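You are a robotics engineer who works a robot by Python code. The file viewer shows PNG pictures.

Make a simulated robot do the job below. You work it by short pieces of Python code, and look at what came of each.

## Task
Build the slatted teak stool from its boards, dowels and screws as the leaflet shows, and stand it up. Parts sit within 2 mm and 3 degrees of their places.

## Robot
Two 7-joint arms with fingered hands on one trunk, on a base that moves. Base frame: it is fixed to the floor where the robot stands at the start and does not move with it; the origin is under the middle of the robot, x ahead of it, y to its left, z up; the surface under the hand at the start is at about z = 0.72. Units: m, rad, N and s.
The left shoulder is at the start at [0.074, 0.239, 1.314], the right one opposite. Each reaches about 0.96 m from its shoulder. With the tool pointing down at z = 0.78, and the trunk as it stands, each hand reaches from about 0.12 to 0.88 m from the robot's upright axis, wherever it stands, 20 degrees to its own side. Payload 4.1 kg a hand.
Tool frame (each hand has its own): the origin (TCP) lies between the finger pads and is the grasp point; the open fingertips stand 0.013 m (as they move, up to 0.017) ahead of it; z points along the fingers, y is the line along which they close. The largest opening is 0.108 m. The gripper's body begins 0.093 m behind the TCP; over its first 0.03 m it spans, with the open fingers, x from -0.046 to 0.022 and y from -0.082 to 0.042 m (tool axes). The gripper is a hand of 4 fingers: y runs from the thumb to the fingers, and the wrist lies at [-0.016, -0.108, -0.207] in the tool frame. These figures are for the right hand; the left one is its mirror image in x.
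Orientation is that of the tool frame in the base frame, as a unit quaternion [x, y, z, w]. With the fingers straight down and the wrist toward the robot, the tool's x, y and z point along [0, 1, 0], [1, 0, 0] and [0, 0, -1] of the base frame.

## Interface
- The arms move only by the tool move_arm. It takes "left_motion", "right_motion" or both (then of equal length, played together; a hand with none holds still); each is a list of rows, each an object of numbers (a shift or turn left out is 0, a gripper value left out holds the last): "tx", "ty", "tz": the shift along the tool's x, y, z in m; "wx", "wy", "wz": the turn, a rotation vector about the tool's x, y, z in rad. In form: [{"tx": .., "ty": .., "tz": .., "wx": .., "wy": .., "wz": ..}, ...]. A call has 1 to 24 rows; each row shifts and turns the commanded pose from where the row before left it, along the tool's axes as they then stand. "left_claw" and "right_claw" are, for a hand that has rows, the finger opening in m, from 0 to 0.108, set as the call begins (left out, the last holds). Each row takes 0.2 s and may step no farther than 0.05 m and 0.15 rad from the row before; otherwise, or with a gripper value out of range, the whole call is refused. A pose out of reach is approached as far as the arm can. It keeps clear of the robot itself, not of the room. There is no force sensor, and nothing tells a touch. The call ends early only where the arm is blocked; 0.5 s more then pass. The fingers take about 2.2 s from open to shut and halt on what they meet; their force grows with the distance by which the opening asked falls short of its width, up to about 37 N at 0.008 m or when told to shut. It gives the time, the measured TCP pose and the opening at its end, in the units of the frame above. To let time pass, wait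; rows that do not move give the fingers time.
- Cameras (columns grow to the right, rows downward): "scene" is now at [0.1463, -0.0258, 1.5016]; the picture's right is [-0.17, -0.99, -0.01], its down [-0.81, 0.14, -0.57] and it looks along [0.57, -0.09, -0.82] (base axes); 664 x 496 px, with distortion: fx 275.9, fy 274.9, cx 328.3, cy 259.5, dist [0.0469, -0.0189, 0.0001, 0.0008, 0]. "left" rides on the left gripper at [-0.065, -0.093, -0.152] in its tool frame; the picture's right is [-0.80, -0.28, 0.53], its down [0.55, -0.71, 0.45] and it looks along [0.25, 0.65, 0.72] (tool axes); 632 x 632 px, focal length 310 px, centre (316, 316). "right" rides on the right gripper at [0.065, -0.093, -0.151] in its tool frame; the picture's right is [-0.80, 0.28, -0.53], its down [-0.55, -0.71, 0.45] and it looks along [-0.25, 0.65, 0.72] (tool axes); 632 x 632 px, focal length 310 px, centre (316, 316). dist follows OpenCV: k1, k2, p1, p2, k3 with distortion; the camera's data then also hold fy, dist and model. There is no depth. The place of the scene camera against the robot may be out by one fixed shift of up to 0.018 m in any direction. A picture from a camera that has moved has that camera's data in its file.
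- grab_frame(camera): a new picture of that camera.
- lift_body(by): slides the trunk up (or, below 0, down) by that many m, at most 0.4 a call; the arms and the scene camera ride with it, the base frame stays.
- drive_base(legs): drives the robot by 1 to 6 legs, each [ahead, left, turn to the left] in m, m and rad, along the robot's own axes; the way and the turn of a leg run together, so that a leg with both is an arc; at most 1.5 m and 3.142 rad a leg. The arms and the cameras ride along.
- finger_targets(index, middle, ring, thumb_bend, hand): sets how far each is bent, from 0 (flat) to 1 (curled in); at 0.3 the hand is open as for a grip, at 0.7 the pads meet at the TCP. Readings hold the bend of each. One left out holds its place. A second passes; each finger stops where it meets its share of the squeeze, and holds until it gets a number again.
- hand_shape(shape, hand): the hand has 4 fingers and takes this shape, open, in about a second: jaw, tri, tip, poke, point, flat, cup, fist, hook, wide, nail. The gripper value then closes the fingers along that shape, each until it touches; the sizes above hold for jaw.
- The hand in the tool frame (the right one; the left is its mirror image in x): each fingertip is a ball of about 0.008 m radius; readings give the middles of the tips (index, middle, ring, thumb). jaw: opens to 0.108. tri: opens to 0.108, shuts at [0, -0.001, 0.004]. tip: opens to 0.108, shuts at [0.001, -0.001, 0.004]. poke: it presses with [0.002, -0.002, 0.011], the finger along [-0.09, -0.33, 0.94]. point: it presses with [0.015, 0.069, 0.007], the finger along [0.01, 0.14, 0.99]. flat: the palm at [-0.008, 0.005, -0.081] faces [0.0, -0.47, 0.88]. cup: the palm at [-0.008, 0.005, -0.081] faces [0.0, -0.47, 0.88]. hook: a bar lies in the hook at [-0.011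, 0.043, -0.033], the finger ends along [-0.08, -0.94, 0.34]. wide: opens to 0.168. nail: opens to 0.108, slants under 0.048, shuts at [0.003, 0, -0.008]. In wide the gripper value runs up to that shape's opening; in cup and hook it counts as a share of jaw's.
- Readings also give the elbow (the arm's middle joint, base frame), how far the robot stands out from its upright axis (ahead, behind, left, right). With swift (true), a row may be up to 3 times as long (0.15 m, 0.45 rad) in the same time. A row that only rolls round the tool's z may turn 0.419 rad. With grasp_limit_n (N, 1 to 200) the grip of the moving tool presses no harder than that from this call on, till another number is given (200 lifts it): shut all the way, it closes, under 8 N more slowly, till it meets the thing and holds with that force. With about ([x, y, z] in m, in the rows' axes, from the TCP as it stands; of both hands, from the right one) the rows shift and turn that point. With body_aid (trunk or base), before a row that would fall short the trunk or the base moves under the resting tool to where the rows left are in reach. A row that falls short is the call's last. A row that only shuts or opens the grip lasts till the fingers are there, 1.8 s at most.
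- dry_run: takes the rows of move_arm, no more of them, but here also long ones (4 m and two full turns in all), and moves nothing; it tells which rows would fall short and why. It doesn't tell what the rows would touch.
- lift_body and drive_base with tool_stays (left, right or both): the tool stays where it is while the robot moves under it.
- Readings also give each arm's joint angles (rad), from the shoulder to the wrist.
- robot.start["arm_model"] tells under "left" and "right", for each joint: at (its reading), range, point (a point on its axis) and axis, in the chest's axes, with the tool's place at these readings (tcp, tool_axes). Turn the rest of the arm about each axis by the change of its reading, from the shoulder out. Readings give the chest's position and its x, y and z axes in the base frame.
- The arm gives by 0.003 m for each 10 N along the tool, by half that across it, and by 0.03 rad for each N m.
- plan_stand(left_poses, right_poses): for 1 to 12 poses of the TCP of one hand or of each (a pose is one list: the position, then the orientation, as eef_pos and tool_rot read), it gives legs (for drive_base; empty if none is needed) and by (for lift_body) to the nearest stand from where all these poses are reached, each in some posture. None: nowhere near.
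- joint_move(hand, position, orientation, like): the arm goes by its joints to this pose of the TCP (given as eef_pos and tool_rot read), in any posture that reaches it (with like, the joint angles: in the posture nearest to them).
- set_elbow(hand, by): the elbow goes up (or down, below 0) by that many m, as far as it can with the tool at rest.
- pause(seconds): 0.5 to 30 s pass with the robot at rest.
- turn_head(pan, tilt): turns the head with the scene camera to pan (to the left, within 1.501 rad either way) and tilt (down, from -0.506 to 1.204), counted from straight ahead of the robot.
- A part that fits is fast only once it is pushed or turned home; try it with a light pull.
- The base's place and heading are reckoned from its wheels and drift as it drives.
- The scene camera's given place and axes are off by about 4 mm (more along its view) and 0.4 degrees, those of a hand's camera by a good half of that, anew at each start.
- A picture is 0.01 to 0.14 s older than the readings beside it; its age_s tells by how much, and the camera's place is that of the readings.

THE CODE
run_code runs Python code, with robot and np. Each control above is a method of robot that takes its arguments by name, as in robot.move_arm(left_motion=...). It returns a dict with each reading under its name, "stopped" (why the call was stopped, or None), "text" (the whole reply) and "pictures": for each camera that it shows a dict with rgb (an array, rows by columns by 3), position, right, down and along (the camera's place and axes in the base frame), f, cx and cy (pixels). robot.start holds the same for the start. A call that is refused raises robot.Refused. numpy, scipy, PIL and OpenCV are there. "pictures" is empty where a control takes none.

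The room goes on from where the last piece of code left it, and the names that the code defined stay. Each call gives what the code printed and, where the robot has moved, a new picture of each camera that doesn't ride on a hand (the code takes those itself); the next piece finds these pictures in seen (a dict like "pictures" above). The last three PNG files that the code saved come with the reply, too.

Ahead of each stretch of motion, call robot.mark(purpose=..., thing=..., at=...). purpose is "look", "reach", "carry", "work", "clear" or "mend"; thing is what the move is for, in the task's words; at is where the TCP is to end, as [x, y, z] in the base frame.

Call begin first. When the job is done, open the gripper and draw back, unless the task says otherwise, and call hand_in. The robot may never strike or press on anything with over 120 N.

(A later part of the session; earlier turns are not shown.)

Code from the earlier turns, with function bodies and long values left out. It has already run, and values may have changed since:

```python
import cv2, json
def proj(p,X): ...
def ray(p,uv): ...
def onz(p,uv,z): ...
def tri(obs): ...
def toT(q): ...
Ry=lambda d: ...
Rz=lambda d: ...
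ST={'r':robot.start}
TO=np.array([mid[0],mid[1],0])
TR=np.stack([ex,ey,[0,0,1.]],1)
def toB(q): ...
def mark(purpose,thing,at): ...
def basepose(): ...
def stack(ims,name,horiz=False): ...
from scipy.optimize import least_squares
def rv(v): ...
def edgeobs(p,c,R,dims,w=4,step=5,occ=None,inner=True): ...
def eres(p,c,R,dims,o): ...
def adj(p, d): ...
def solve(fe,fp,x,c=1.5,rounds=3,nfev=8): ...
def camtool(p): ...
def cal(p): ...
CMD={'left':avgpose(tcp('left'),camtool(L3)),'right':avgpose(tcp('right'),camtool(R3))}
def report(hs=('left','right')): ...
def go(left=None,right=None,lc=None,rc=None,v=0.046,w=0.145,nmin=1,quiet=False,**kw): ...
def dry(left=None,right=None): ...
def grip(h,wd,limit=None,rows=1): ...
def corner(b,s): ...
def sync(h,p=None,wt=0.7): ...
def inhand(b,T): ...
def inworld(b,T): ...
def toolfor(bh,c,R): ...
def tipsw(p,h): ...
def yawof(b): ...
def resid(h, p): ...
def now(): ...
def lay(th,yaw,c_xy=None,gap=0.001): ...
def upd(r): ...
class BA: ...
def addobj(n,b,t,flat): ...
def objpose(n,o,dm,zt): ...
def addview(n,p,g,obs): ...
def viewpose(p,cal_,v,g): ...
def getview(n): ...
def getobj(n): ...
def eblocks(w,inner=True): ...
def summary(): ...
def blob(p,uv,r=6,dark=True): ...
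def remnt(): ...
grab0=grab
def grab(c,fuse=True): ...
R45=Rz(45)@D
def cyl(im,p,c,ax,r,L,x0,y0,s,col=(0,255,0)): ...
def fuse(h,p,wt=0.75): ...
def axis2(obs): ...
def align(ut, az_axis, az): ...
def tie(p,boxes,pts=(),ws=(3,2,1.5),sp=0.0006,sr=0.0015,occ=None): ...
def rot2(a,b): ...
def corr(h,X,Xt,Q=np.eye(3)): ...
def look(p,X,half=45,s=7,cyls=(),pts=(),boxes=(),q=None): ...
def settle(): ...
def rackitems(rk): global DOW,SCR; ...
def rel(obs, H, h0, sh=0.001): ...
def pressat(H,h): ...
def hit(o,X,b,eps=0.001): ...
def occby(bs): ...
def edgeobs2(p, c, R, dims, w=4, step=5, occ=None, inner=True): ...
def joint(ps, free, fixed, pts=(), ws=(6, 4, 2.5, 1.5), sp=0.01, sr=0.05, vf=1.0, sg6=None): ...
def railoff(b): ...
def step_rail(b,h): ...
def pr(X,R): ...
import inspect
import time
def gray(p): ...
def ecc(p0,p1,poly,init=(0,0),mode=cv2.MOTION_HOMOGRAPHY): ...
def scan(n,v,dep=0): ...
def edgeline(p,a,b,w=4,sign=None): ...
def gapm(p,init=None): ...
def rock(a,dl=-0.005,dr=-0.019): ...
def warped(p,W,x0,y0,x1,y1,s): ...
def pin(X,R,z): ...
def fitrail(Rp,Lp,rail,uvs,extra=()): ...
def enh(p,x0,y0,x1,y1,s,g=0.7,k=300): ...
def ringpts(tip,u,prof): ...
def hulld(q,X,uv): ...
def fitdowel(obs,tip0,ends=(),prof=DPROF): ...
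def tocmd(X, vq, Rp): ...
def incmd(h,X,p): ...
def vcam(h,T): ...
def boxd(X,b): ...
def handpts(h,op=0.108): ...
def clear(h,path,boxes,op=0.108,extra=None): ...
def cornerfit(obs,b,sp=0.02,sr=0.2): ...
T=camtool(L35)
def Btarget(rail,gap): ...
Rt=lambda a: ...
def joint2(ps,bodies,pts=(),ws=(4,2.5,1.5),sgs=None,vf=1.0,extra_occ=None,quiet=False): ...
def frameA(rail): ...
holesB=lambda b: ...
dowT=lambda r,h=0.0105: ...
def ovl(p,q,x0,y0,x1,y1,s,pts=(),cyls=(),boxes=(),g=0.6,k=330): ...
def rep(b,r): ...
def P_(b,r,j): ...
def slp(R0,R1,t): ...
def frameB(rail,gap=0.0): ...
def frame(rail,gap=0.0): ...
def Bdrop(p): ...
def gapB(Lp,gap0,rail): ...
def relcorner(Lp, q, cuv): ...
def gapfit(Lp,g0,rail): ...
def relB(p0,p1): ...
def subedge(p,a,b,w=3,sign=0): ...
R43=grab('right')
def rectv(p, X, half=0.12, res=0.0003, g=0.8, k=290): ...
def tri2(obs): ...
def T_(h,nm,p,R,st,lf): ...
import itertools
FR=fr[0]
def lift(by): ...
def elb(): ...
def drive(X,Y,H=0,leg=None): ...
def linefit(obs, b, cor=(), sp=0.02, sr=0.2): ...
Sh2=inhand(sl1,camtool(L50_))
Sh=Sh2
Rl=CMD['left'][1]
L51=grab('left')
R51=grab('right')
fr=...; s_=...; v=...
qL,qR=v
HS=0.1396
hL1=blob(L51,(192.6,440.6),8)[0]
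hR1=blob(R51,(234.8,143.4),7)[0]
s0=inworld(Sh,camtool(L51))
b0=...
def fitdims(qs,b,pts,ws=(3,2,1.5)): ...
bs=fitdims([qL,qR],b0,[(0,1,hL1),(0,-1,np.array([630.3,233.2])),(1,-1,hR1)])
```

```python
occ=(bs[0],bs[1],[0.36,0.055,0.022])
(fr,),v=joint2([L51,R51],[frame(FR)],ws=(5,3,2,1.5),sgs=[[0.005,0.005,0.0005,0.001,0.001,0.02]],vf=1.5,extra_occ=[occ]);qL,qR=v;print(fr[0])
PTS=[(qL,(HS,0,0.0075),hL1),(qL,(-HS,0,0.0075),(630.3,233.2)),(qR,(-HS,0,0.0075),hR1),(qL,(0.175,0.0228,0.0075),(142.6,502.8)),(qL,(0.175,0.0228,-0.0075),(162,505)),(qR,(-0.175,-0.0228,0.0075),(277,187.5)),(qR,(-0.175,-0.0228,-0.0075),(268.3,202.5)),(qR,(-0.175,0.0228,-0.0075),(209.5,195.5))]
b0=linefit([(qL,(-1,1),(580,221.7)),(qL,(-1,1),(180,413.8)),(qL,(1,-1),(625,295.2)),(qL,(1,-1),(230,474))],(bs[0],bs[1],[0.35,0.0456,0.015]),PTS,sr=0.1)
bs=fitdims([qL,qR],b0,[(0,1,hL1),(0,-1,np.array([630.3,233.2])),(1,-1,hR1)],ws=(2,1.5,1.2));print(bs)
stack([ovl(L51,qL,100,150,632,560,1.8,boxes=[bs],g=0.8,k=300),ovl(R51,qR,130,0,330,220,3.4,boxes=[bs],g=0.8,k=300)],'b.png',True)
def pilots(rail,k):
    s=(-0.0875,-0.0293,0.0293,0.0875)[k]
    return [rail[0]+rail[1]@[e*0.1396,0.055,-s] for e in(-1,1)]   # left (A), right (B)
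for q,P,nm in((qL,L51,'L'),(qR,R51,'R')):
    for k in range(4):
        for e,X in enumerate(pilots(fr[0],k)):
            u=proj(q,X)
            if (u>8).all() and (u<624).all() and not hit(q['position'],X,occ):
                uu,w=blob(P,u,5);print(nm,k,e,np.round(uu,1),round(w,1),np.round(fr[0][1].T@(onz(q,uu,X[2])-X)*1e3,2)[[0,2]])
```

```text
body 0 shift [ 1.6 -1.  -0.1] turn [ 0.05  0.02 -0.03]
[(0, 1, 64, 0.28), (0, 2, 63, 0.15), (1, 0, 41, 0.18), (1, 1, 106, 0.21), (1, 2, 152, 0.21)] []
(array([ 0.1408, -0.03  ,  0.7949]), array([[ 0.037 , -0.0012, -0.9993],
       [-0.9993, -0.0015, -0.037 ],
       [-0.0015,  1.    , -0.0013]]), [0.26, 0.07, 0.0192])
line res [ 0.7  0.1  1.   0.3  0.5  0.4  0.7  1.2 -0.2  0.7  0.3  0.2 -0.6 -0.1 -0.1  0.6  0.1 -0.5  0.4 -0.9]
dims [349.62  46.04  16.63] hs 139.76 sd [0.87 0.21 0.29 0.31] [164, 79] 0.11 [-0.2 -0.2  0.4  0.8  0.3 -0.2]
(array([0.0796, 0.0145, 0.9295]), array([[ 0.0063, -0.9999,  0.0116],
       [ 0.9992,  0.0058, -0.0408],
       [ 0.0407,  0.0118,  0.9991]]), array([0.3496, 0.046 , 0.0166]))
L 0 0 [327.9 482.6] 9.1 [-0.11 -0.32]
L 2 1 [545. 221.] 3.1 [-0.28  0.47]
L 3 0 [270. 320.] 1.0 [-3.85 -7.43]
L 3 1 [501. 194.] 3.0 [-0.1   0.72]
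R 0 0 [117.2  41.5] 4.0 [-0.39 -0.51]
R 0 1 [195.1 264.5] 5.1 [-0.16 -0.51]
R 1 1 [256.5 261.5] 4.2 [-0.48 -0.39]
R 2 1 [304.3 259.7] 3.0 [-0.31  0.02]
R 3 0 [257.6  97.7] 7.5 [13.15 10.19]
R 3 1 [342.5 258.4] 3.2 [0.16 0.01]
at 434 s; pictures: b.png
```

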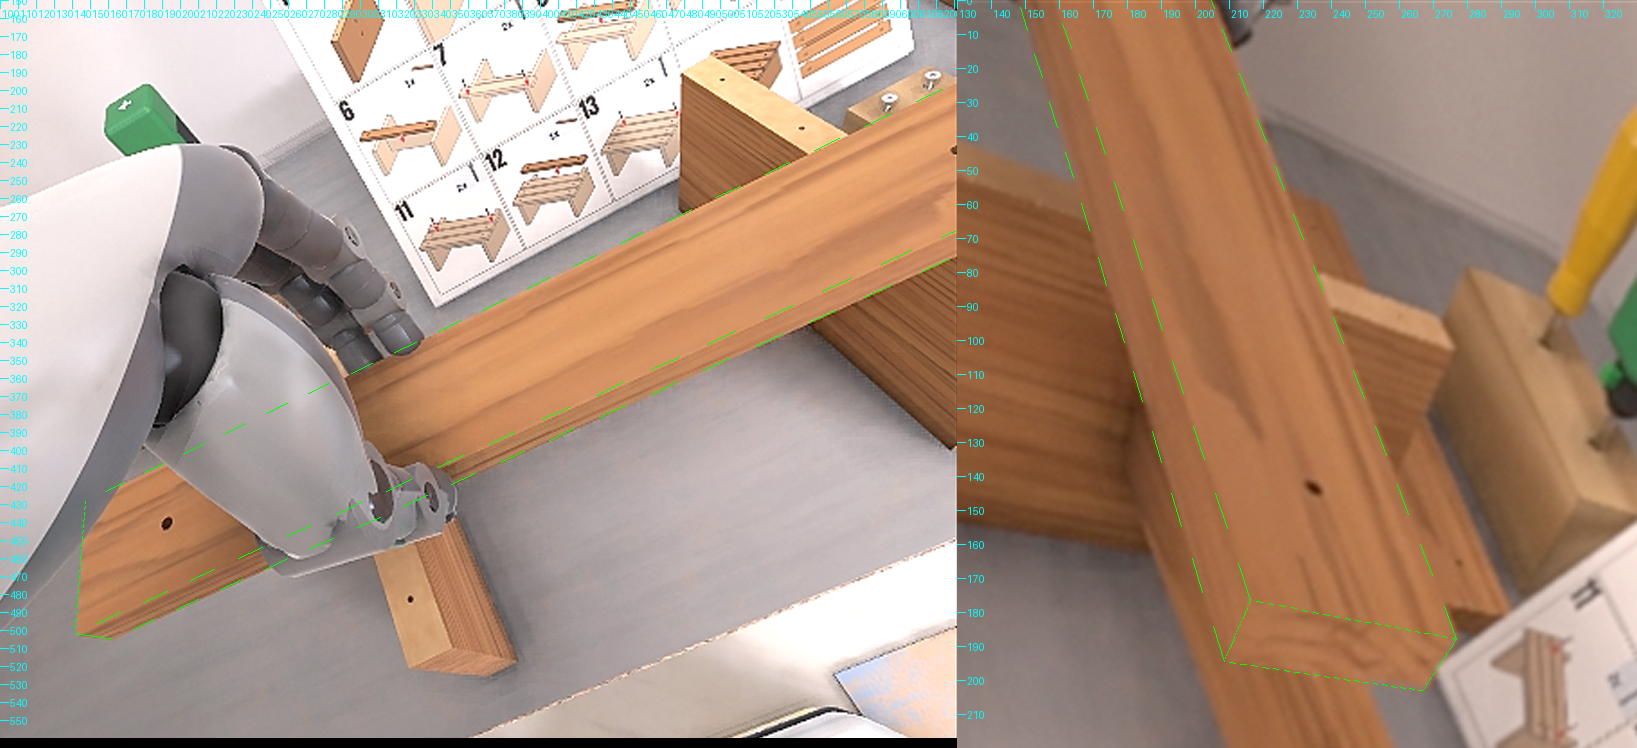

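```python
SLAT=[0.35,0.046,0.016];FR=fr[0]
def pilots(rail,k):
    s=(-0.087,-0.029,0.029,0.087)[k]
    return [rail[0]+rail[1]@[e*0.1396,0.055,-s] for e in(-1,1)]
def slatT(rail,k,gap=0.0):
    R=np.stack([-rail[1][:,0],rail[1][:,2],rail[1][:,1]],1)
    return (np.mean(pilots(rail,k),0)+R[:,2]*(0.008+gap),R,SLAT)
holesS=lambda b:[b[0]+b[1]@[e*HS,0,0.008] for e in(1,-1)]
t=slatT(FR,0,0.007);print(t)
Q=t[1]@bs[1].T
P1=corr('left',bs[0],t[0],Q)
mark('carry','slat 1',P1[0])
go(left=[(P1[0]+[0.004,0.008,0.025],P1[1]),P1],nmin=7)
settle();L52_=grab('left');R52=grab('right')
def findhole(P,q,X,r=9):
    u=proj(q,X)
    if not((u>2).all() and (u<630).all()): return None
    g=cv2.GaussianBlur(gray(P),(0,0),1.0)-cv2.GaussianBlur(gray(P),(0,0),4);u0,v0=np.round(u).astype(int)
    x0,y0=max(u0-r,0),max(v0-r,0);sub=g[y0:v0+r+1,x0:u0+r+1];k=np.unravel_index(sub.argmin(),sub.shape);c=(x0+k[1],y0+k[0])
    if sub.min()>-8 or min(c)<6 or max(c)>625: return None
    return blob(P,c,6)[0]
def fitslat(ps,s0,fr_,others=(),r=12,sgS=None,sgF=None,vf=1.5,quiet=False):
    pts=[];qs=[cal(p) for p in ps]
    for j,(P,q) in enumerate(zip(ps,qs)):
        for e,X in enumerate(holesS(s0)):
            u=findhole(P,q,X,r)
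            if u is not None: pts.append((j,e,u))
    if not quiet: print('holes',[(j,e,np.round(u,1).tolist()) for j,e,u in pts])
    occ=(s0[0],s0[1],[0.36,0.056,0.022])
    (fr_,),v=joint2(ps,[list(fr_)+list(others)],ws=(4,2.5,1.5),sgs=[sgF or [0.004,0.004,0.0005,0.001,0.001,0.01]],vf=vf,extra_occ=[occ],quiet=quiet)
    c,R,d=s0;B=lambda x:(c+x[:3],rv(x[3:])@R,d);sg=np.array(sgS or [0.003]*3+[0.02,0.006,0.01])
    s=least_squares(lambda x:np.concatenate([(proj(v[j],holesS(B(x))[e])-u)/0.4 for j,e,u in pts]+[x/sg]),np.zeros(6),x_scale=sg,loss='soft_l1');s1=B(s.x)
    P_=[(j,0,holesS(s1)[e],u,0.25) for j,e,u in pts]
    ((s2_,),fr_),v=joint2(ps,[[s1],fr_],P_,ws=(2.5,1.8,1.3),sgs=[sg,sgF or [0.004,0.004,0.0005,0.001,0.001,0.01]],vf=vf,quiet=quiet)
    return s2_,fr_,v
def slaterr(s,rail,k):
    e=[(h-p) for h,p in zip(holesS(s),pilots(rail,k))];print('hole-pilot mm L',np.round(e[0]*1e3-[0,0,16],2),'R',np.round(e[1]*1e3-[0,0,16],2),'roll',round(np.degrees(s[1][2,1]),2));return e
s1,fr,v=fitslat([L52_,R52],t,frame(FR));e=slaterr(s1,fr[0],0)
stack([ovl(L52_,v[0],100,100,632,560,1.7,boxes=[s1]+fr,g=0.8,k=300),ovl(R52,v[1],30,0,380,350,2.4,boxes=[s1]+fr,g=0.8,k=300)],'a.png',True)
```

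```text
(array([ 0.0537, -0.0333,  0.8648]), array([[-0.037 , -0.9993, -0.0012],
       [ 0.9993, -0.037 , -0.0015],
       [ 0.0015, -0.0013,  1.    ]]), [0.35, 0.046, 0.016])
rows 7 t 436.9
left tcp [0.0528 0.0166 0.8757] off(mm) [-1.1  1.1  1.5] rot(mrad) [-1. -0.  3.] grip 0.03 q [-0.14  0.22 -0.92  1.98 -0.43 -1.2   1.07]
holes [(0, 0, [201.7, 449.2]), (1, 1, [217.5, 249.0])]
body 0 shift [-1.   0.2  0.1] turn [ 0.02 -0.02  0.12]
[(0, 0, 84, 0.25), (0, 1, 42, 0.23), (0, 2, 111, 0.26), (1, 0, 50, 0.19), (1, 1, 70, 0.25), (1, 2, 117, 0.15)] []
body 0 shift [-0.8 -1.3  2.1] turn [-0.03 -0.36  0.03]
body 1 shift [0.1 0.1 0.1] turn [0.02 0.   0.  ]
[(0, 0, 22, 0.63), (0, 1, 83, 0.27), (0, 2, 41, 0.24), (0, 3, 117, 0.23), (1, 0, 17, 0.39), (1, 1, 50, 0.16), (1, 2, 77, 0.24), (1, 3, 120, 0.15)] [[-0.0, -0.0], [0.2, -0.3]]
hole-pilot mm L [-6.88 -4.16  6.22] R [10.18 -2.94 10.62] roll -0.38
at 439 s; pictures: scene, a.png
```

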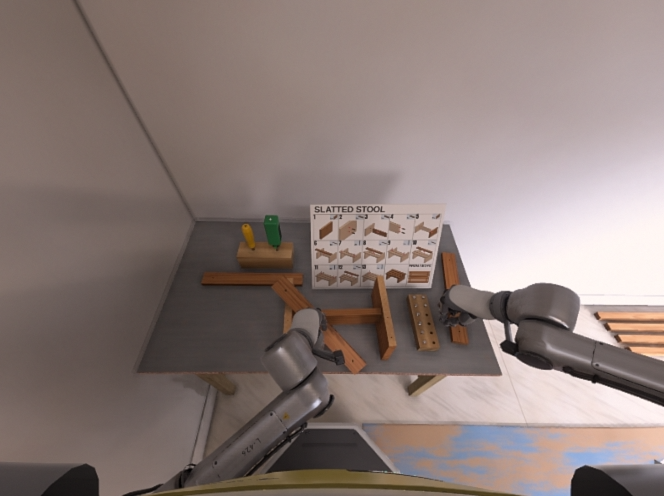

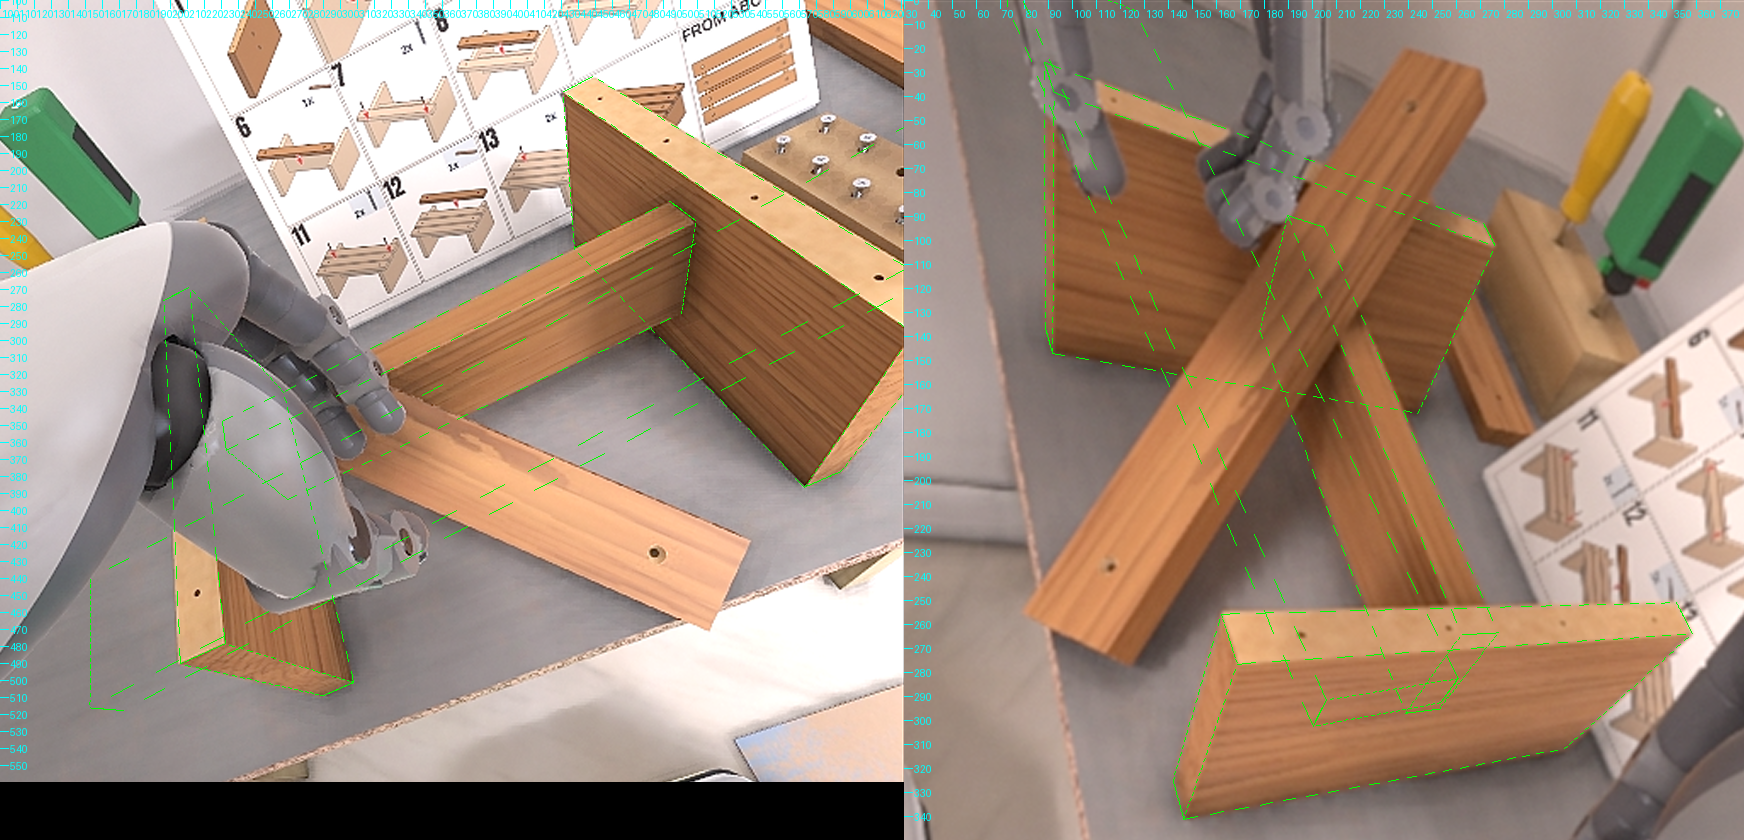

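```python
time.sleep(0.5)
L53_=grab('left');R53_=grab('right');S53=grab('scene')
(fr,),v=joint2([L53_,R53_],[frame(FR)],ws=(3,2,1.5),sgs=[[0.004,0.004,0.0005,0.001,0.001,0.01]],vf=1.5,extra_occ=[(np.array([0.11,0.04,0.85]),Rz(45),[0.38,0.07,0.05])]);qL,qR=v;print(fr[0])
stack([enh(L53_,420,390,560,490,6,0.9,270),enh(R53_,70,210,170,290,7,0.9,270)],'a.png',True)
stack([enh(R53_,200,10,290,90,7,0.9,270),enh(R53_,255,140,305,195,10,0.8,300),enh(R43,345,415,415,500,7,0.8,300),enh(R43,175,525,235,570,8,0.8,300)],'b.png',True)
print(np.abs(gray(L53_)-gray(L52_))[380:480,440:540].mean())
```

```text
body 0 shift [-0.8  0.3  0.2] turn [0.01 0.01 0.09]
[(0, 0, 90, 0.43), (0, 1, 74, 0.26), (0, 2, 125, 0.27), (1, 0, 67, 0.15), (1, 1, 46, 0.25), (1, 2, 151, 0.21)] []
(array([ 0.14  , -0.0297,  0.7951]), array([[ 0.0385, -0.0011, -0.9993],
       [-0.9993, -0.0017, -0.0385],
       [-0.0017,  1.    , -0.0011]]), [0.26, 0.07, 0.0192])
1.7989666
at 442 s; pictures: a.png
```

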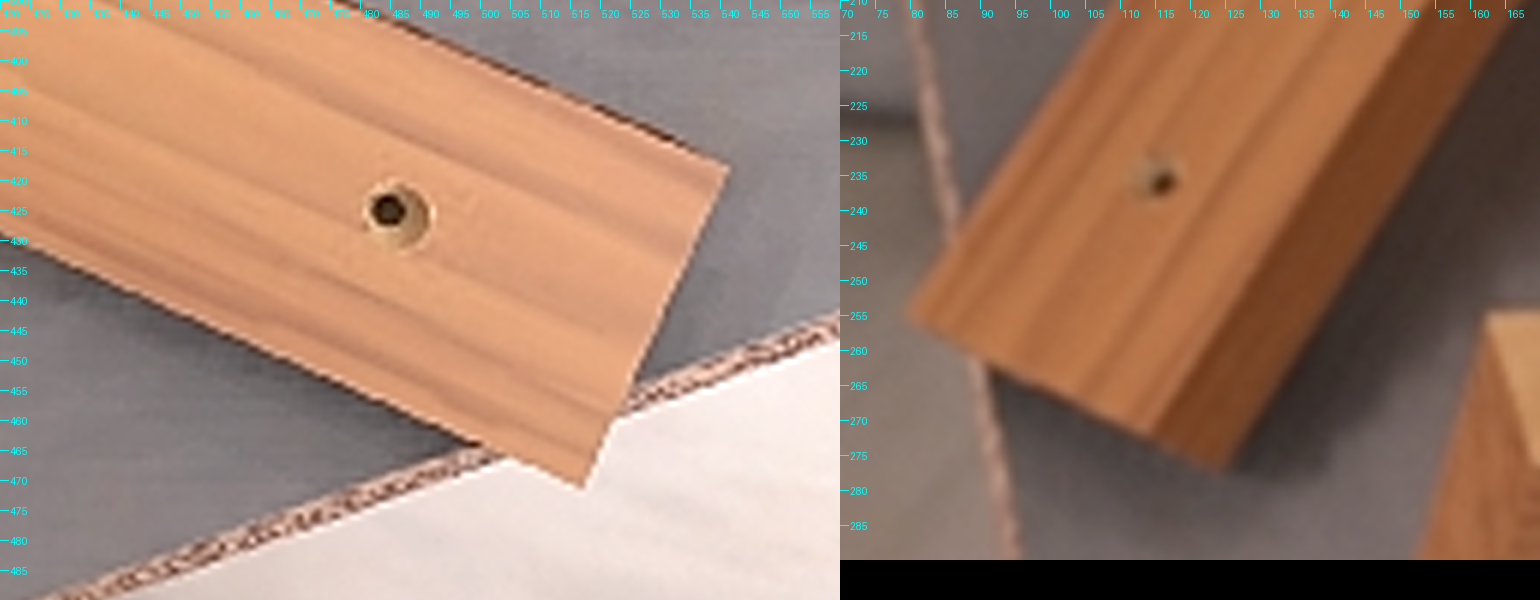

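```python
stack([enh(R53_,200,10,290,90,6,0.9,270),enh(R53_,255,140,305,195,9,0.8,300),enh(R43,345,415,415,500,6,0.8,300),enh(R43,175,525,235,570,8,0.8,300)],'c1.png',True)
Xs_=[tri([(qL,a),(qR,b)]) for a,b in(((486.2,425.8),(115.2,235.5)),((541.3,418),(115.3,271.5)),((517.3,471.5),(79,255)))]
for X,r in Xs_: print(np.round(X,4),r)
hA=Xs_[0][0];d=ray(qR,(237.5,43.5));o=qR['position']
ts=np.roots([1,2*d@(o-hA),(o-hA)@(o-hA)-0.2792**2]);hB=o+d*max(ts);print(hB)
ex=(hB-hA)/np.linalg.norm(hB-hA);ey=Xs_[2][0]-Xs_[1][0];ey-=ex*(ey@ex);ey/=np.linalg.norm(ey);ez=np.cross(ex,ey);print(ex,ey,ez)
s_=((hA+hB)/2-ez*0.008,np.stack([ex,ey,ez],1),SLAT)
((s_,),fr),v=joint2([L53_,R53_],[[s_],fr],ws=(4,2.5,1.5),sgs=[[0.004]*3+[0.04]*3,[0.002,0.002,0.0005,0.001,0.001,0.01]],vf=1.5);print(s_)
print([np.round(s_[0]+s_[1]@(np.array(k)*SLAT/2),3).tolist() for k in itertools.product((-1,1),repeat=3)]);print(tipsw(L53_,'left'))
stack([ovl(L53_,v[0],100,100,632,560,1.7,boxes=[s_],g=0.8,k=300),ovl(R53_,v[1],30,0,380,350,2.4,boxes=[s_],g=0.8,k=300)],'c2.png',True)
```

```text
[ 0.0222 -0.0743  0.7585] [array([-0.1, -0.1]), array([-0.1,  0. ])]
[ 0.0157 -0.1144  0.7514] [array([-0.6, -0.9]), array([-0.8,  0.1])]
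[-0.0098 -0.0811  0.7326] [array([-0.1, -0.2]), array([-0.2,  0. ])]
[0.173  0.1189 0.8922]
[0.5402 0.692  0.4788] [-0.5581  0.7205 -0.4116] [-0.6299 -0.0449  0.7754]
body 0 shift [ 1.2 -1.2  0.5] turn [ 0.76  0.12 -0.76]
body 1 shift [-0.1  0.1  0.1] turn [0.02 0.   0.01]
[(0, 0, 102, 0.4), (0, 1, 118, 0.39), (0, 2, 73, 0.27), (0, 3, 160, 0.26), (1, 0, 177, 0.07), (1, 1, 67, 0.13), (1, 2, 90, 0.25), (1, 3, 151, 0.28)] []
(array([0.1038, 0.0215, 0.8197]), array([[ 0.5503, -0.5493, -0.6288],
       [ 0.6784,  0.7332, -0.0469],
       [ 0.4868, -0.4008,  0.7761]]), [0.35, 0.046, 0.016])
[[0.025, -0.114, 0.737], [0.015, -0.115, 0.75], [-0.0, -0.08, 0.719], [-0.01, -0.081, 0.731], [0.218, 0.124, 0.908], [0.208, 0.123, 0.92], [0.192, 0.157, 0.889], [0.182, 0.157, 0.902]]
[array([0.0761, 0.0077, 0.8741]), array([0.0745, 0.0263, 0.8701]), array([0.0745, 0.0443, 0.8704]), array([0.0298, 0.0152, 0.872 ])]
at 442 s; pictures: c1.png, c2.png
```

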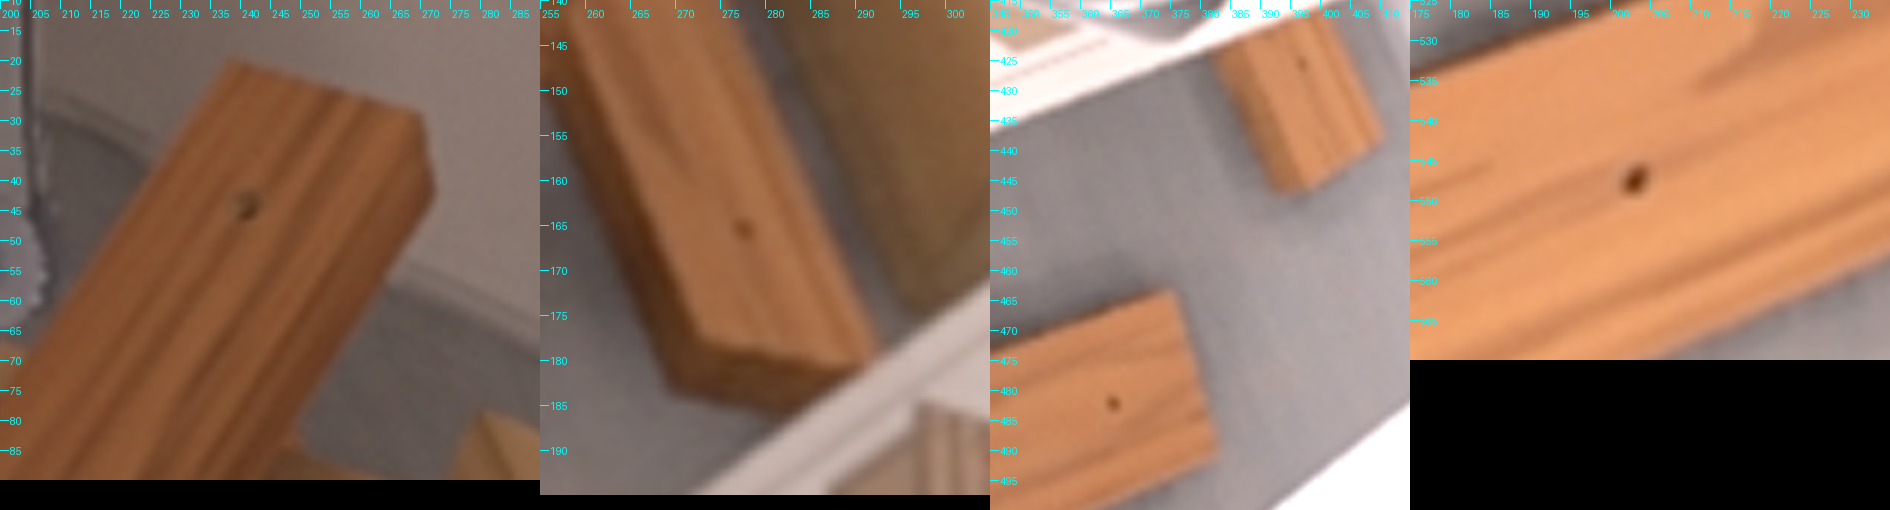

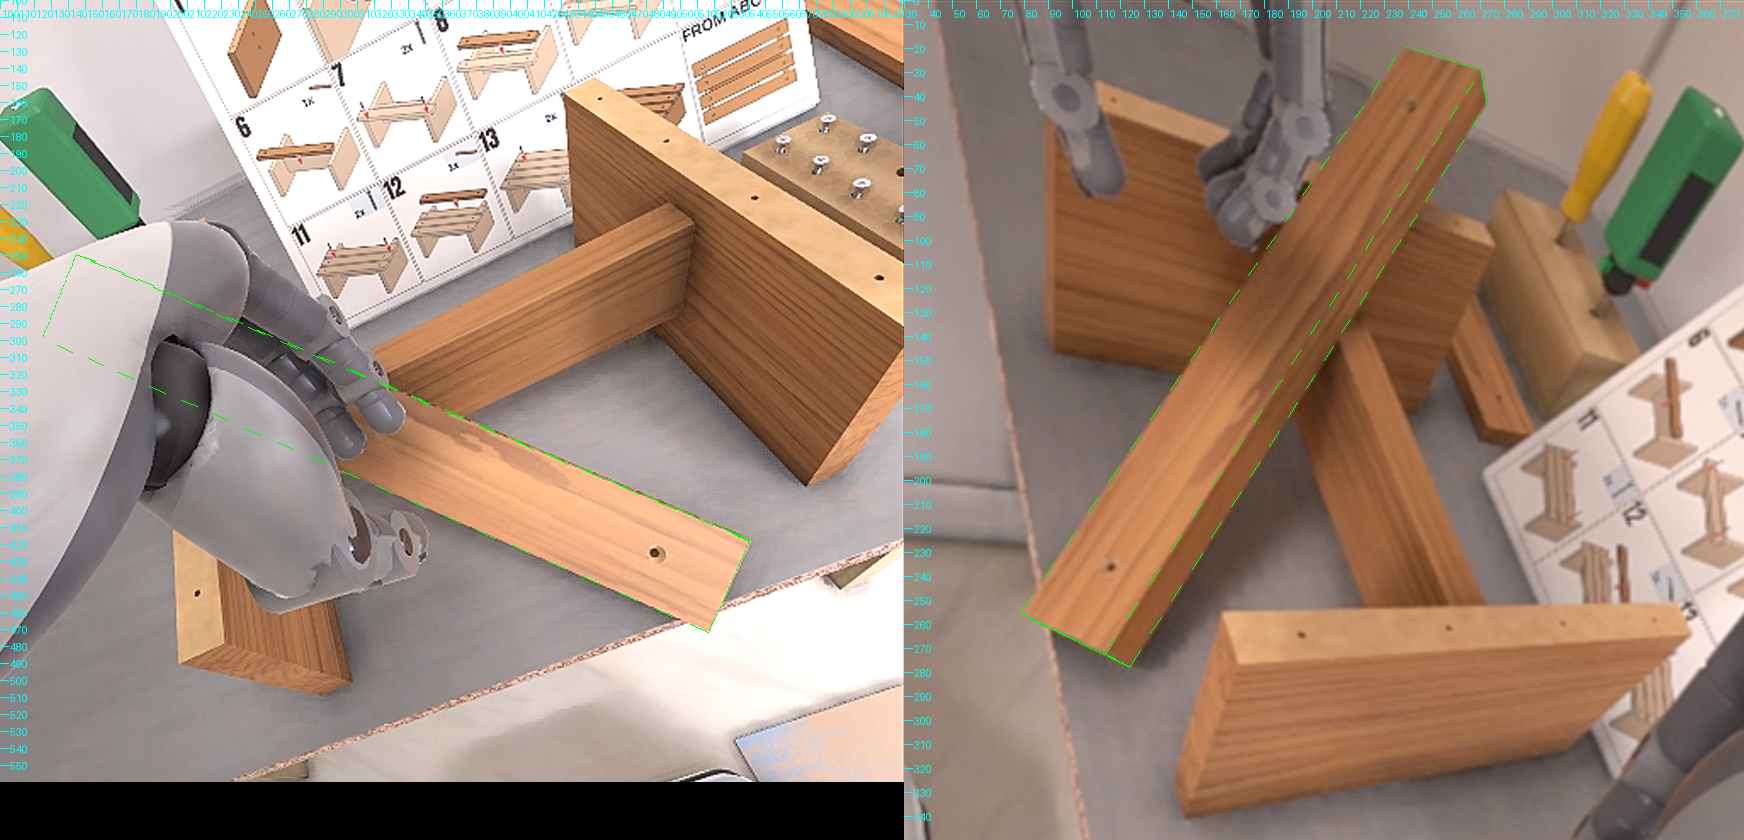

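```python
FR=fr[0];fuse('left',L53_,0.6)
SL=s_;Rg=np.stack([SL[1][:,0],-SL[1][:,1],-SL[1][:,2]],1)
Gp=SL[0]+SL[1]@[-0.046,0,0.0015]
path=[(CMD['left'][0]+[-0.006,-0.01,0.01],slp(CMD['left'][1],Rg,0.3)),(Gp+SL[1][:,2]*0.06,slp(CMD['left'][1],Rg,0.9)),(Gp+SL[1][:,2]*0.035,Rg)]
print(clear('left',path,[SL]+fr,0.06));print(clear('left',path+[(Gp,Rg)],[SL]+fr,0.06));dry(left=path+[(Gp,Rg)])
T_('left','regrip',Gp,Rg,basepose(),0.09)
print([np.round(boxd(Gp+handpts('left',0.06)@Rg.T,b)-0.008,3).tolist() for b in fr[:2]])
```

```text
[(np.float64(0.021), 59), (np.float64(0.033), 59), (np.float64(0.049), 0), (np.float64(0.097), 59)]
[(np.float64(0.007), 58), (np.float64(0.006), 59), (np.float64(0.036), 59), (np.float64(0.096), 57)]
10 every row is in reach
left fingertips at the last pose, as now bent (base frame): [[0.756, 0.073, 0.801], [0.773, 0.072, 0.81], [0.785, 0.071, 0.821], [0.779, 0.112, 0.788]]
  regrip       left  [-0.6 -0.4 -1.4  0.2 -2.3 -1.3  1.7] err 0.104 0.13 mg 0.02 j2 elb [-0.01  0.37  1.11]
[[0.027, 0.016, 0.006, 0.053, 0.04, 0.094, 0.085, 0.059, 0.088, 0.154, 0.127, 0.226, 0.243, 0.24, 0.239, 0.248, 0.222], [0.134, 0.122, 0.11, 0.148, 0.113, 0.149, 0.119, 0.068, 0.066, 0.081, 0.036, 0.149, 0.167, 0.142, 0.137, 0.152, 0.127]]
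at 444 s; pictures: scene
```

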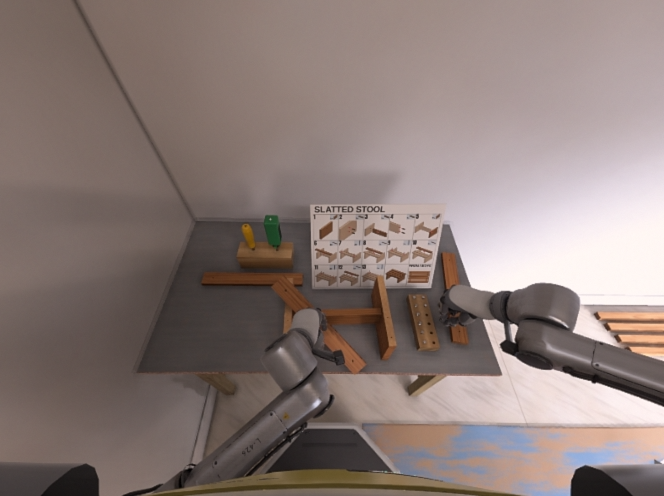

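```python
mark('mend','slat 1: pick it up again',Gp)
go(left=path,lc=0.06,nmin=8)
settle();L54_=grab('left');R54_=grab('right');fuse('left',L54_,0.7)
((s_,),fr),v=joint2([L54_,R54_],[[SL],frame(FR)],ws=(4,2.5,1.5),sgs=[[0.003]*3+[0.02]*3,[0.002,0.002,0.0005,0.001,0.001,0.01]],vf=1.5);print(s_)
T=camtool(L54_);print('slat in hand',inhand(s_,T),ST['r']['left_fingertips'])
stack([ovl(L54_,v[0],50,100,632,632,1.5,boxes=[s_],g=0.8,k=300),ovl(R54_,v[1],30,0,380,350,2.3,boxes=[s_],g=0.8,k=300)],'c3.png',True)
```

```text
rows 10 t 447.7
left tcp [ 0.3701 -0.3881  0.8259] off(mm) [ 314.6 -376.6    0.3] rot(mrad) [ 1. -1. -2.] grip 0.0592 q [-0.02  0.4  -1.18  1.58 -1.26 -0.66  1.1 ]
picture pose and reading differ [ 0.2753  0.1256 -0.0005]
picture pose and reading differ [ 0.1989  0.0606 -0.0008]
Traceback (most recent call last):
  File "code175", line 4, in <module>
    ((s_,),fr),v=joint2([L54_,R54_],[[SL],frame(FR)],ws=(4,2.5,1.5),sgs=[[0.003]*3+[0.02]*3,[0.002,0.002,0.0005,0.001,0.001,0.01]],vf=1.5);print(s_)
                 ~~~~~~^^^^^^^^^^^^^^^^^^^^^^^^^^^^^^^^^^^^^^^^^^^^^^^^^^^^^^^^^^^^^^^^^^^^^^^^^^^^^^^^^^^^^^^^^^^^^^^^^^^^^^^^^^^^^^^^^^^
  File "code140", line 18, in joint2
    x,s=solve(fe,fp,x,c=w/1.5,rounds=2)
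        ~~~~~^^^^^^^^^^^^^^^^^^^^^^^^^^
  File "code14", line 4, in solve
    r=fe(x); w=1/np.sqrt(1+(r/c)**2)
  File "code140", line 16, in fe
    return np.concatenate([eres(vs[j],*allb[k],o)/s for j,k,o,s in O])
           ~~~~~~~~~~~~~~^^^^^^^^^^^^^^^^^^^^^^^^^^^^^^^^^^^^^^^^^^^^^
ValueError: need at least one array to concatenate
at 449 s; pictures: scene
```

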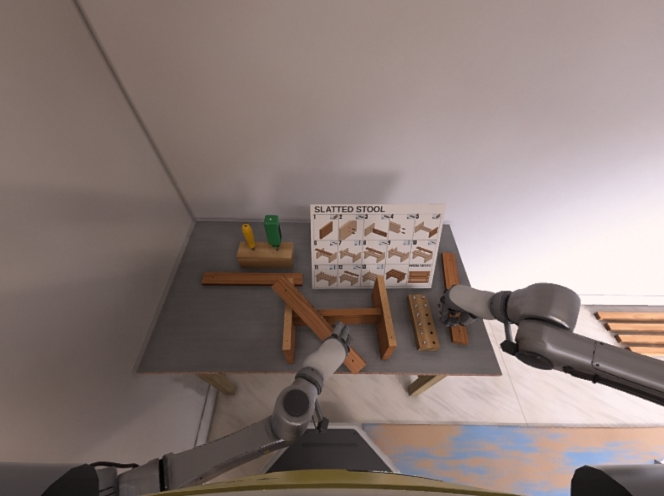

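```python
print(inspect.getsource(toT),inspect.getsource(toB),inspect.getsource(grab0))
st=L53_['st'];print(st['left_eef_pos'],camtool(L53_)[0],TR)
```

```text
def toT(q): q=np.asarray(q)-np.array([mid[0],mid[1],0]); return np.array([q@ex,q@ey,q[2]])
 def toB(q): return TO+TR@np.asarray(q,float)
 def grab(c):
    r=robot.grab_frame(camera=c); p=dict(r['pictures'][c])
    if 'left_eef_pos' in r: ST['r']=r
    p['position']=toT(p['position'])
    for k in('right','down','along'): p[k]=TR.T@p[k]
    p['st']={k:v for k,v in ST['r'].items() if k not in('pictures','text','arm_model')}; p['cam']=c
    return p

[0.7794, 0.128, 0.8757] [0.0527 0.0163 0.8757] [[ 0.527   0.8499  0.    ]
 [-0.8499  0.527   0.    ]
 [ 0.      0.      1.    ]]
at 449 s; pictures: none, as the robot has not moved
```

```python
ex=TR[:,0].copy();ey=TR[:,1].copy()
def toT(q,_R=TR.copy(),_O=np.array(TO,float).copy()): return _R.T@(np.asarray(q,float)-_O)
print(toT(st['left_eef_pos']))
CMD['left']=(Gp+SL[1][:,2]*0.035,Rg);report()
L54_=grab('left');R54_=grab('right');fuse('left',L54_,0.7)
((s_,),fr),v=joint2([L54_,R54_],[[SL],frame(FR)],ws=(4,2.5,1.5),sgs=[[0.003]*3+[0.02]*3,[0.002,0.002,0.0005,0.001,0.001,0.01]],vf=1.5);print(s_)
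T=camtool(L54_);print('slat in hand',inhand(s_,T),ST['r']['left_fingertips'])
stack([ovl(L54_,v[0],50,100,632,632,1.5,boxes=[s_],g=0.8,k=300),ovl(R54_,v[1],30,0,380,350,2.3,boxes=[s_],g=0.8,k=300)],'c3.png',True)
```

```text
[0.0528 0.0166 0.8757]
left tcp [ 0.0542 -0.0108  0.8259] off(mm) [-1.3  0.7  0.3] rot(mrad) [ 1. -1. -2.] grip 0.0592 q [-0.02  0.4  -1.18  1.58 -1.26 -0.66  1.1 ]
right tcp [ 0.0791 -0.2963  0.9212] off(mm) [0.6 0.7 2.2] rot(mrad) [1. 0. 1.] grip 0.0001 q [ 0.09  1.19 -0.88  2.17  0.59 -0.57  0.3 ]
body 0 shift [0.8 0.9 0.4] turn [-0.46 -0.48 -0.38]
body 1 shift [ 0.8  0.9 -0.1] turn [ 0.02 -0.01 -0.06]
[(0, 0, 241, 0.08), (0, 1, 73, 0.35), (0, 2, 67, 0.19), (0, 3, 156, 0.19), (1, 0, 160, 0.15), (1, 1, 67, 0.14), (1, 2, 56, 0.29), (1, 3, 152, 0.24)] []
(array([0.1046, 0.0224, 0.82  ]), array([[ 0.5507, -0.5411, -0.6356],
       [ 0.6787,  0.7335, -0.0365],
       [ 0.486 , -0.4113,  0.7711]]), [0.35, 0.046, 0.016])
slat in hand (array([0.0471, 0.0012, 0.0377]), array([[ 1.    , -0.0033,  0.0019],
       [-0.0033, -0.9999, -0.0117],
       [ 0.0019,  0.0117, -0.9999]]), [0.35, 0.046, 0.016]) [[-0.0087, 0.0371, 0.0046], [0.0099, 0.0379, 0.004], [0.0282, 0.0386, 0.0003], [0.0038, -0.0378, 0.0031]]
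at 452 s; pictures: c3.png
```

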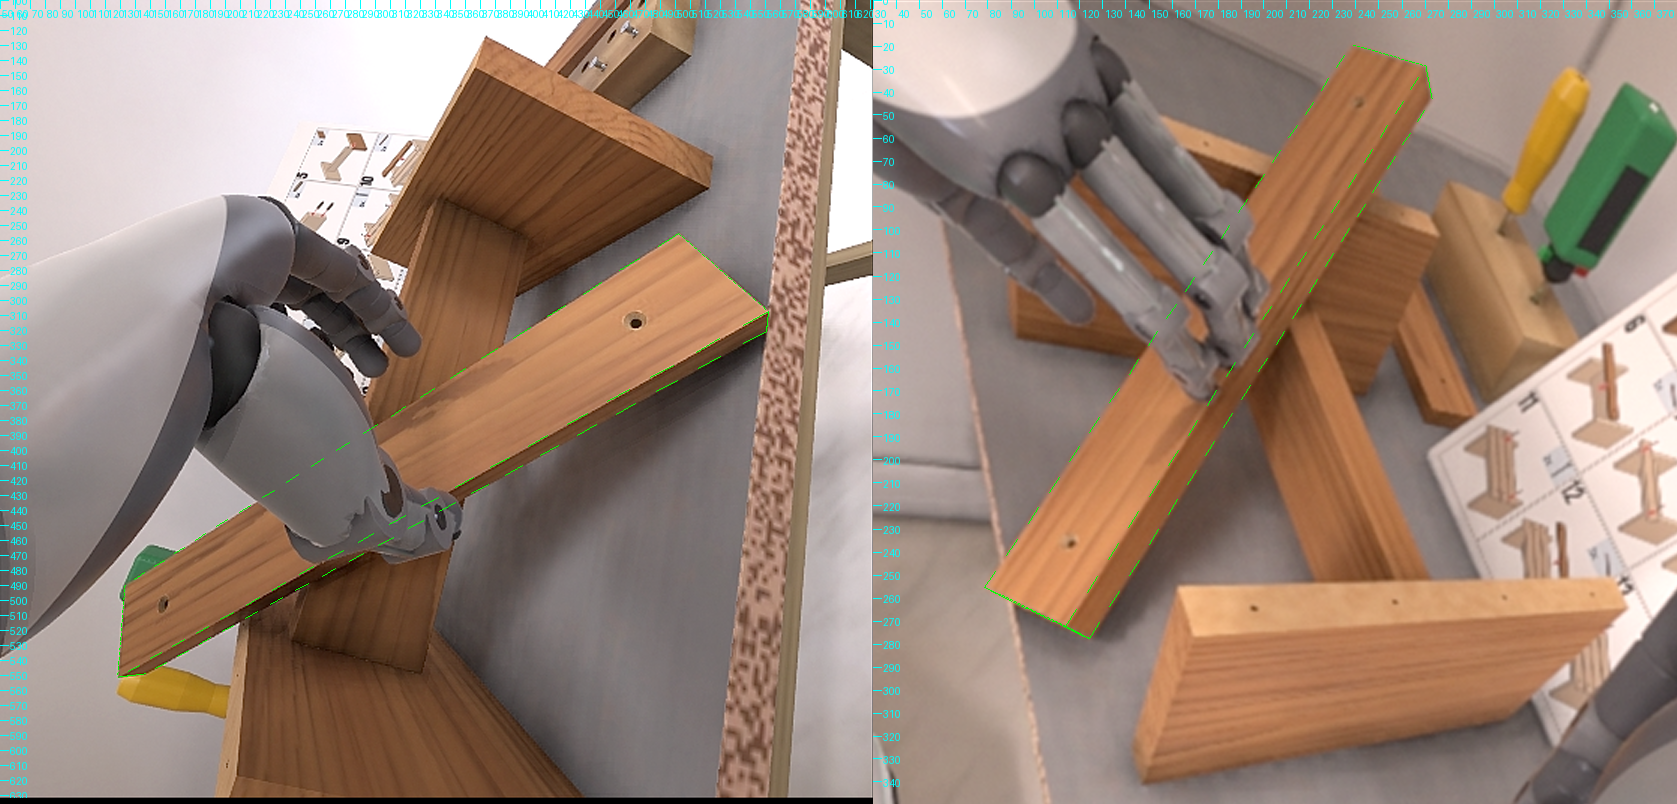

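```python
p,R=CMD['left'];Pg=p+R@[0.0015,0.001,0.037]
go(left=[(Pg,R)],nmin=5)
grip('left',0.03,limit=200);time.sleep(0.4)
mark('mend','slat 1: lay it on the frame',[0.054,-0.078,0.86])
go(left=[(Pg+[-0.006,0,0.022],R)],nmin=4)
settle();L55_=grab('left');R55_=grab('right');print(ST['r']['left_fingertips'])
Sh=(np.array([0.0456,0,0.0007]),np.diag([1.,-1,-1]),SLAT);FR=fr[0]
((s_,),fr),v=joint2([L55_,R55_],[[inworld(Sh,camtool(L55_))],frame(FR)],ws=(6,4,2.5,1.5),sgs=[[0.003]*3+[0.04]*3,[0.002,0.002,0.0005,0.001,0.001,0.01]],vf=1.5)
Sh=inhand(s_,camtool(L55_));print(Sh)
stack([ovl(L55_,v[0],50,100,632,632,1.5,boxes=[s_],g=0.8,k=300),ovl(R55_,v[1],30,0,380,350,2.3,boxes=[s_],g=0.8,k=300)],'c4.png',True)
```

```text
rows 5 t 455.4
left tcp [ 0.0793 -0.01    0.7988] off(mm) [-0.  -1.3  0.7] rot(mrad) [-0.  0. -1.] grip 0.0592 q [ 0.04  0.38 -1.18  1.44 -1.33 -0.62  1.24]
left grip 0.0362 bend [0.55, 0.55, 0.55, 0.55] tips [[-0.0086, 0.0273, 0.0034], [0.0089, 0.03, 0.0039], [0.0279, 0.029, 0.0005], [0.0018, -0.0277, 0.003]]
rows 4 t 458.7
left tcp [ 0.0736 -0.0098  0.821 ] off(mm) [ 0.3 -1.2  0.9] rot(mrad) [-3.  1. -4.] grip 0.0361 q [ 0.01  0.39 -1.17  1.53 -1.25 -0.64  1.13]
[[-0.0084, 0.0279, 0.004], [0.0098, 0.0285, 0.0042], [0.0281, 0.028, 0.0005], [0.0019, -0.0284, 0.0029]]
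body 0 shift [ 0.7 -0.2 -1.4] turn [-1.35  1.52 -1.19]
body 1 shift [ 0.3 -0.   0.2] turn [ 0.01  0.01 -0.08]
[(0, 0, 151, 0.35), (0, 1, 90, 0.26), (0, 2, 76, 0.26), (0, 3, 141, 0.22), (1, 0, 137, 0.14), (1, 1, 69, 0.16), (1, 2, 53, 0.27), (1, 3, 151, 0.27)] []
(array([ 0.0452, -0.0001,  0.0023]), array([[ 0.9992,  0.0023,  0.0407],
       [ 0.0025, -1.    , -0.0051],
       [ 0.0407,  0.0052, -0.9992]]), [0.35, 0.046, 0.016])
at 460 s; pictures: scene, c4.png
```

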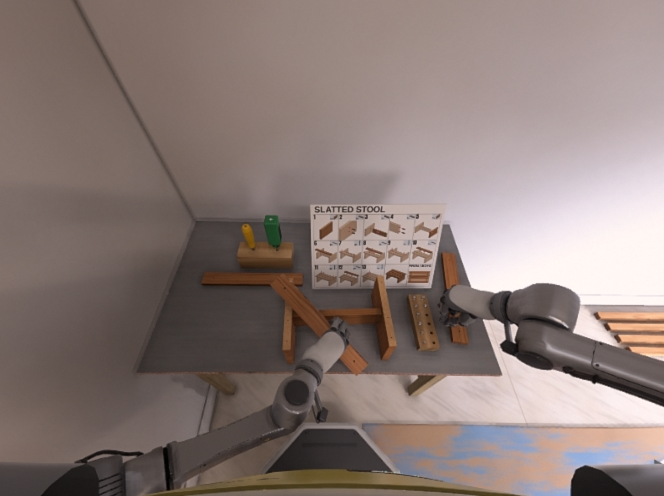

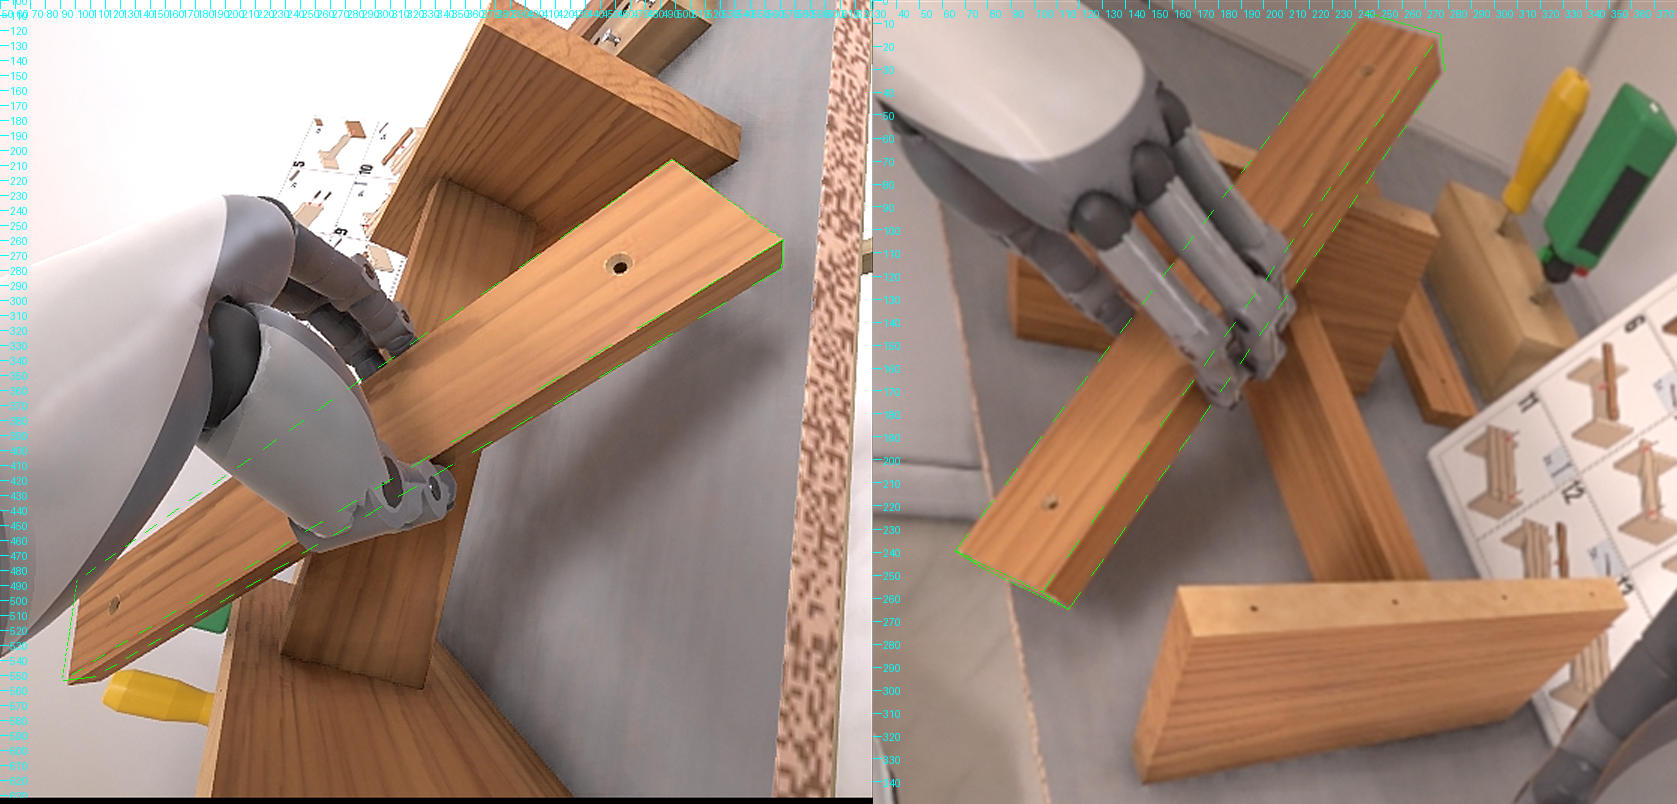

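```python
Sh=(Sh[0]+[0,0,0.0008],Ry(-1.2)@Sh[1],SLAT);print(Sh[1][:,0])
fuse('left',L55_,0.5);FR=fr[0]
t=slatT(FR,0,0.010);R0_=inworld(Sh,CMD['left'])[1]
path=[toolfor(Sh,c,slp(R0_,t[1],k)) for k,c in((0.15,[0.09,0.012,0.885]),(0.55,[0.072,-0.01,0.915]),(0.92,[0.056,-0.03,0.895]),(1,t[0]))]
Sp=lambda Sh:np.array([Sh[0]+Sh[1]@(np.array([a,b,c])*SLAT/2) for a in np.linspace(-1,1,36) for b in(-1,0,1) for c in(-1,1)])
cl=clear('left',path,fr,extra=Sp(Sh));print(cl,clear('left',path,fr,0.046))
if min(c[0] for c in cl)>0.005:
    go(left=path,w=0.12)
    settle();L56_=grab('left');R56_=grab('right')
    s1,fr,v=fitslat([L56_,R56_],inworld(Sh,camtool(L56_)),frame(FR));e=slaterr(s1,fr[0],0)
    stack([ovl(L56_,v[0],50,100,632,600,1.6,boxes=[s1]+fr,g=0.8,k=300),ovl(R56_,v[1],30,0,380,350,2.3,boxes=[s1]+fr,g=0.8,k=300)],'c5.png',True)
```

```text
[0.9981 0.0025 0.0616]
[(np.float64(0.016), 0), (np.float64(0.01), 59), (np.float64(0.01), 59)] [(np.float64(0.018), 0), (np.float64(0.05), 0), (np.float64(0.069), 59)]
rows 11 t 465.1
left tcp [ 0.055  -0.0794  0.8688] off(mm) [-0.8 -2.1  0.3] rot(mrad) [ 3. -3.  2.] grip 0.0363 q [ 0.02 -0.06 -1.09  1.64 -0.63 -1.49  1.09]
holes [(0, 0, [130.3, 503.4]), (0, 1, [463.3, 278.3]), (1, 0, [127.2, 6.8]), (1, 1, [201.4, 246.1])]
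body 0 shift [-1.5 -1.  -0.2] turn [ 0.02 -0.03  0.13]
[(0, 0, 40, 0.14), (0, 1, 62, 0.15), (0, 2, 93, 0.48), (1, 0, 50, 0.2), (1, 1, 67, 0.25), (1, 2, 116, 0.17)] []
body 0 shift [ 1.4 -0.1  2.2] turn [ 0.57 -0.87 -0.58]
body 1 shift [ 0.1  0.  -0.7] turn [ 0.   -0.01  0.1 ]
[(0, 0, 219, 0.37), (0, 1, 41, 0.25), (0, 2, 44, 0.71), (0, 3, 87, 0.53), (1, 0, 64, 0.97), (1, 1, 45, 0.35), (1, 2, 54, 0.89), (1, 3, 91, 0.63)] [[-0.6, -2.3], [-0.4, -1.7], [-4.7, 0.9], [0.5, -0.7]]
hole-pilot mm L [ 0.41  0.22 14.48] R [-1.69  0.18 10.48] roll -1.15
at 467 s; pictures: scene, c5.png
```

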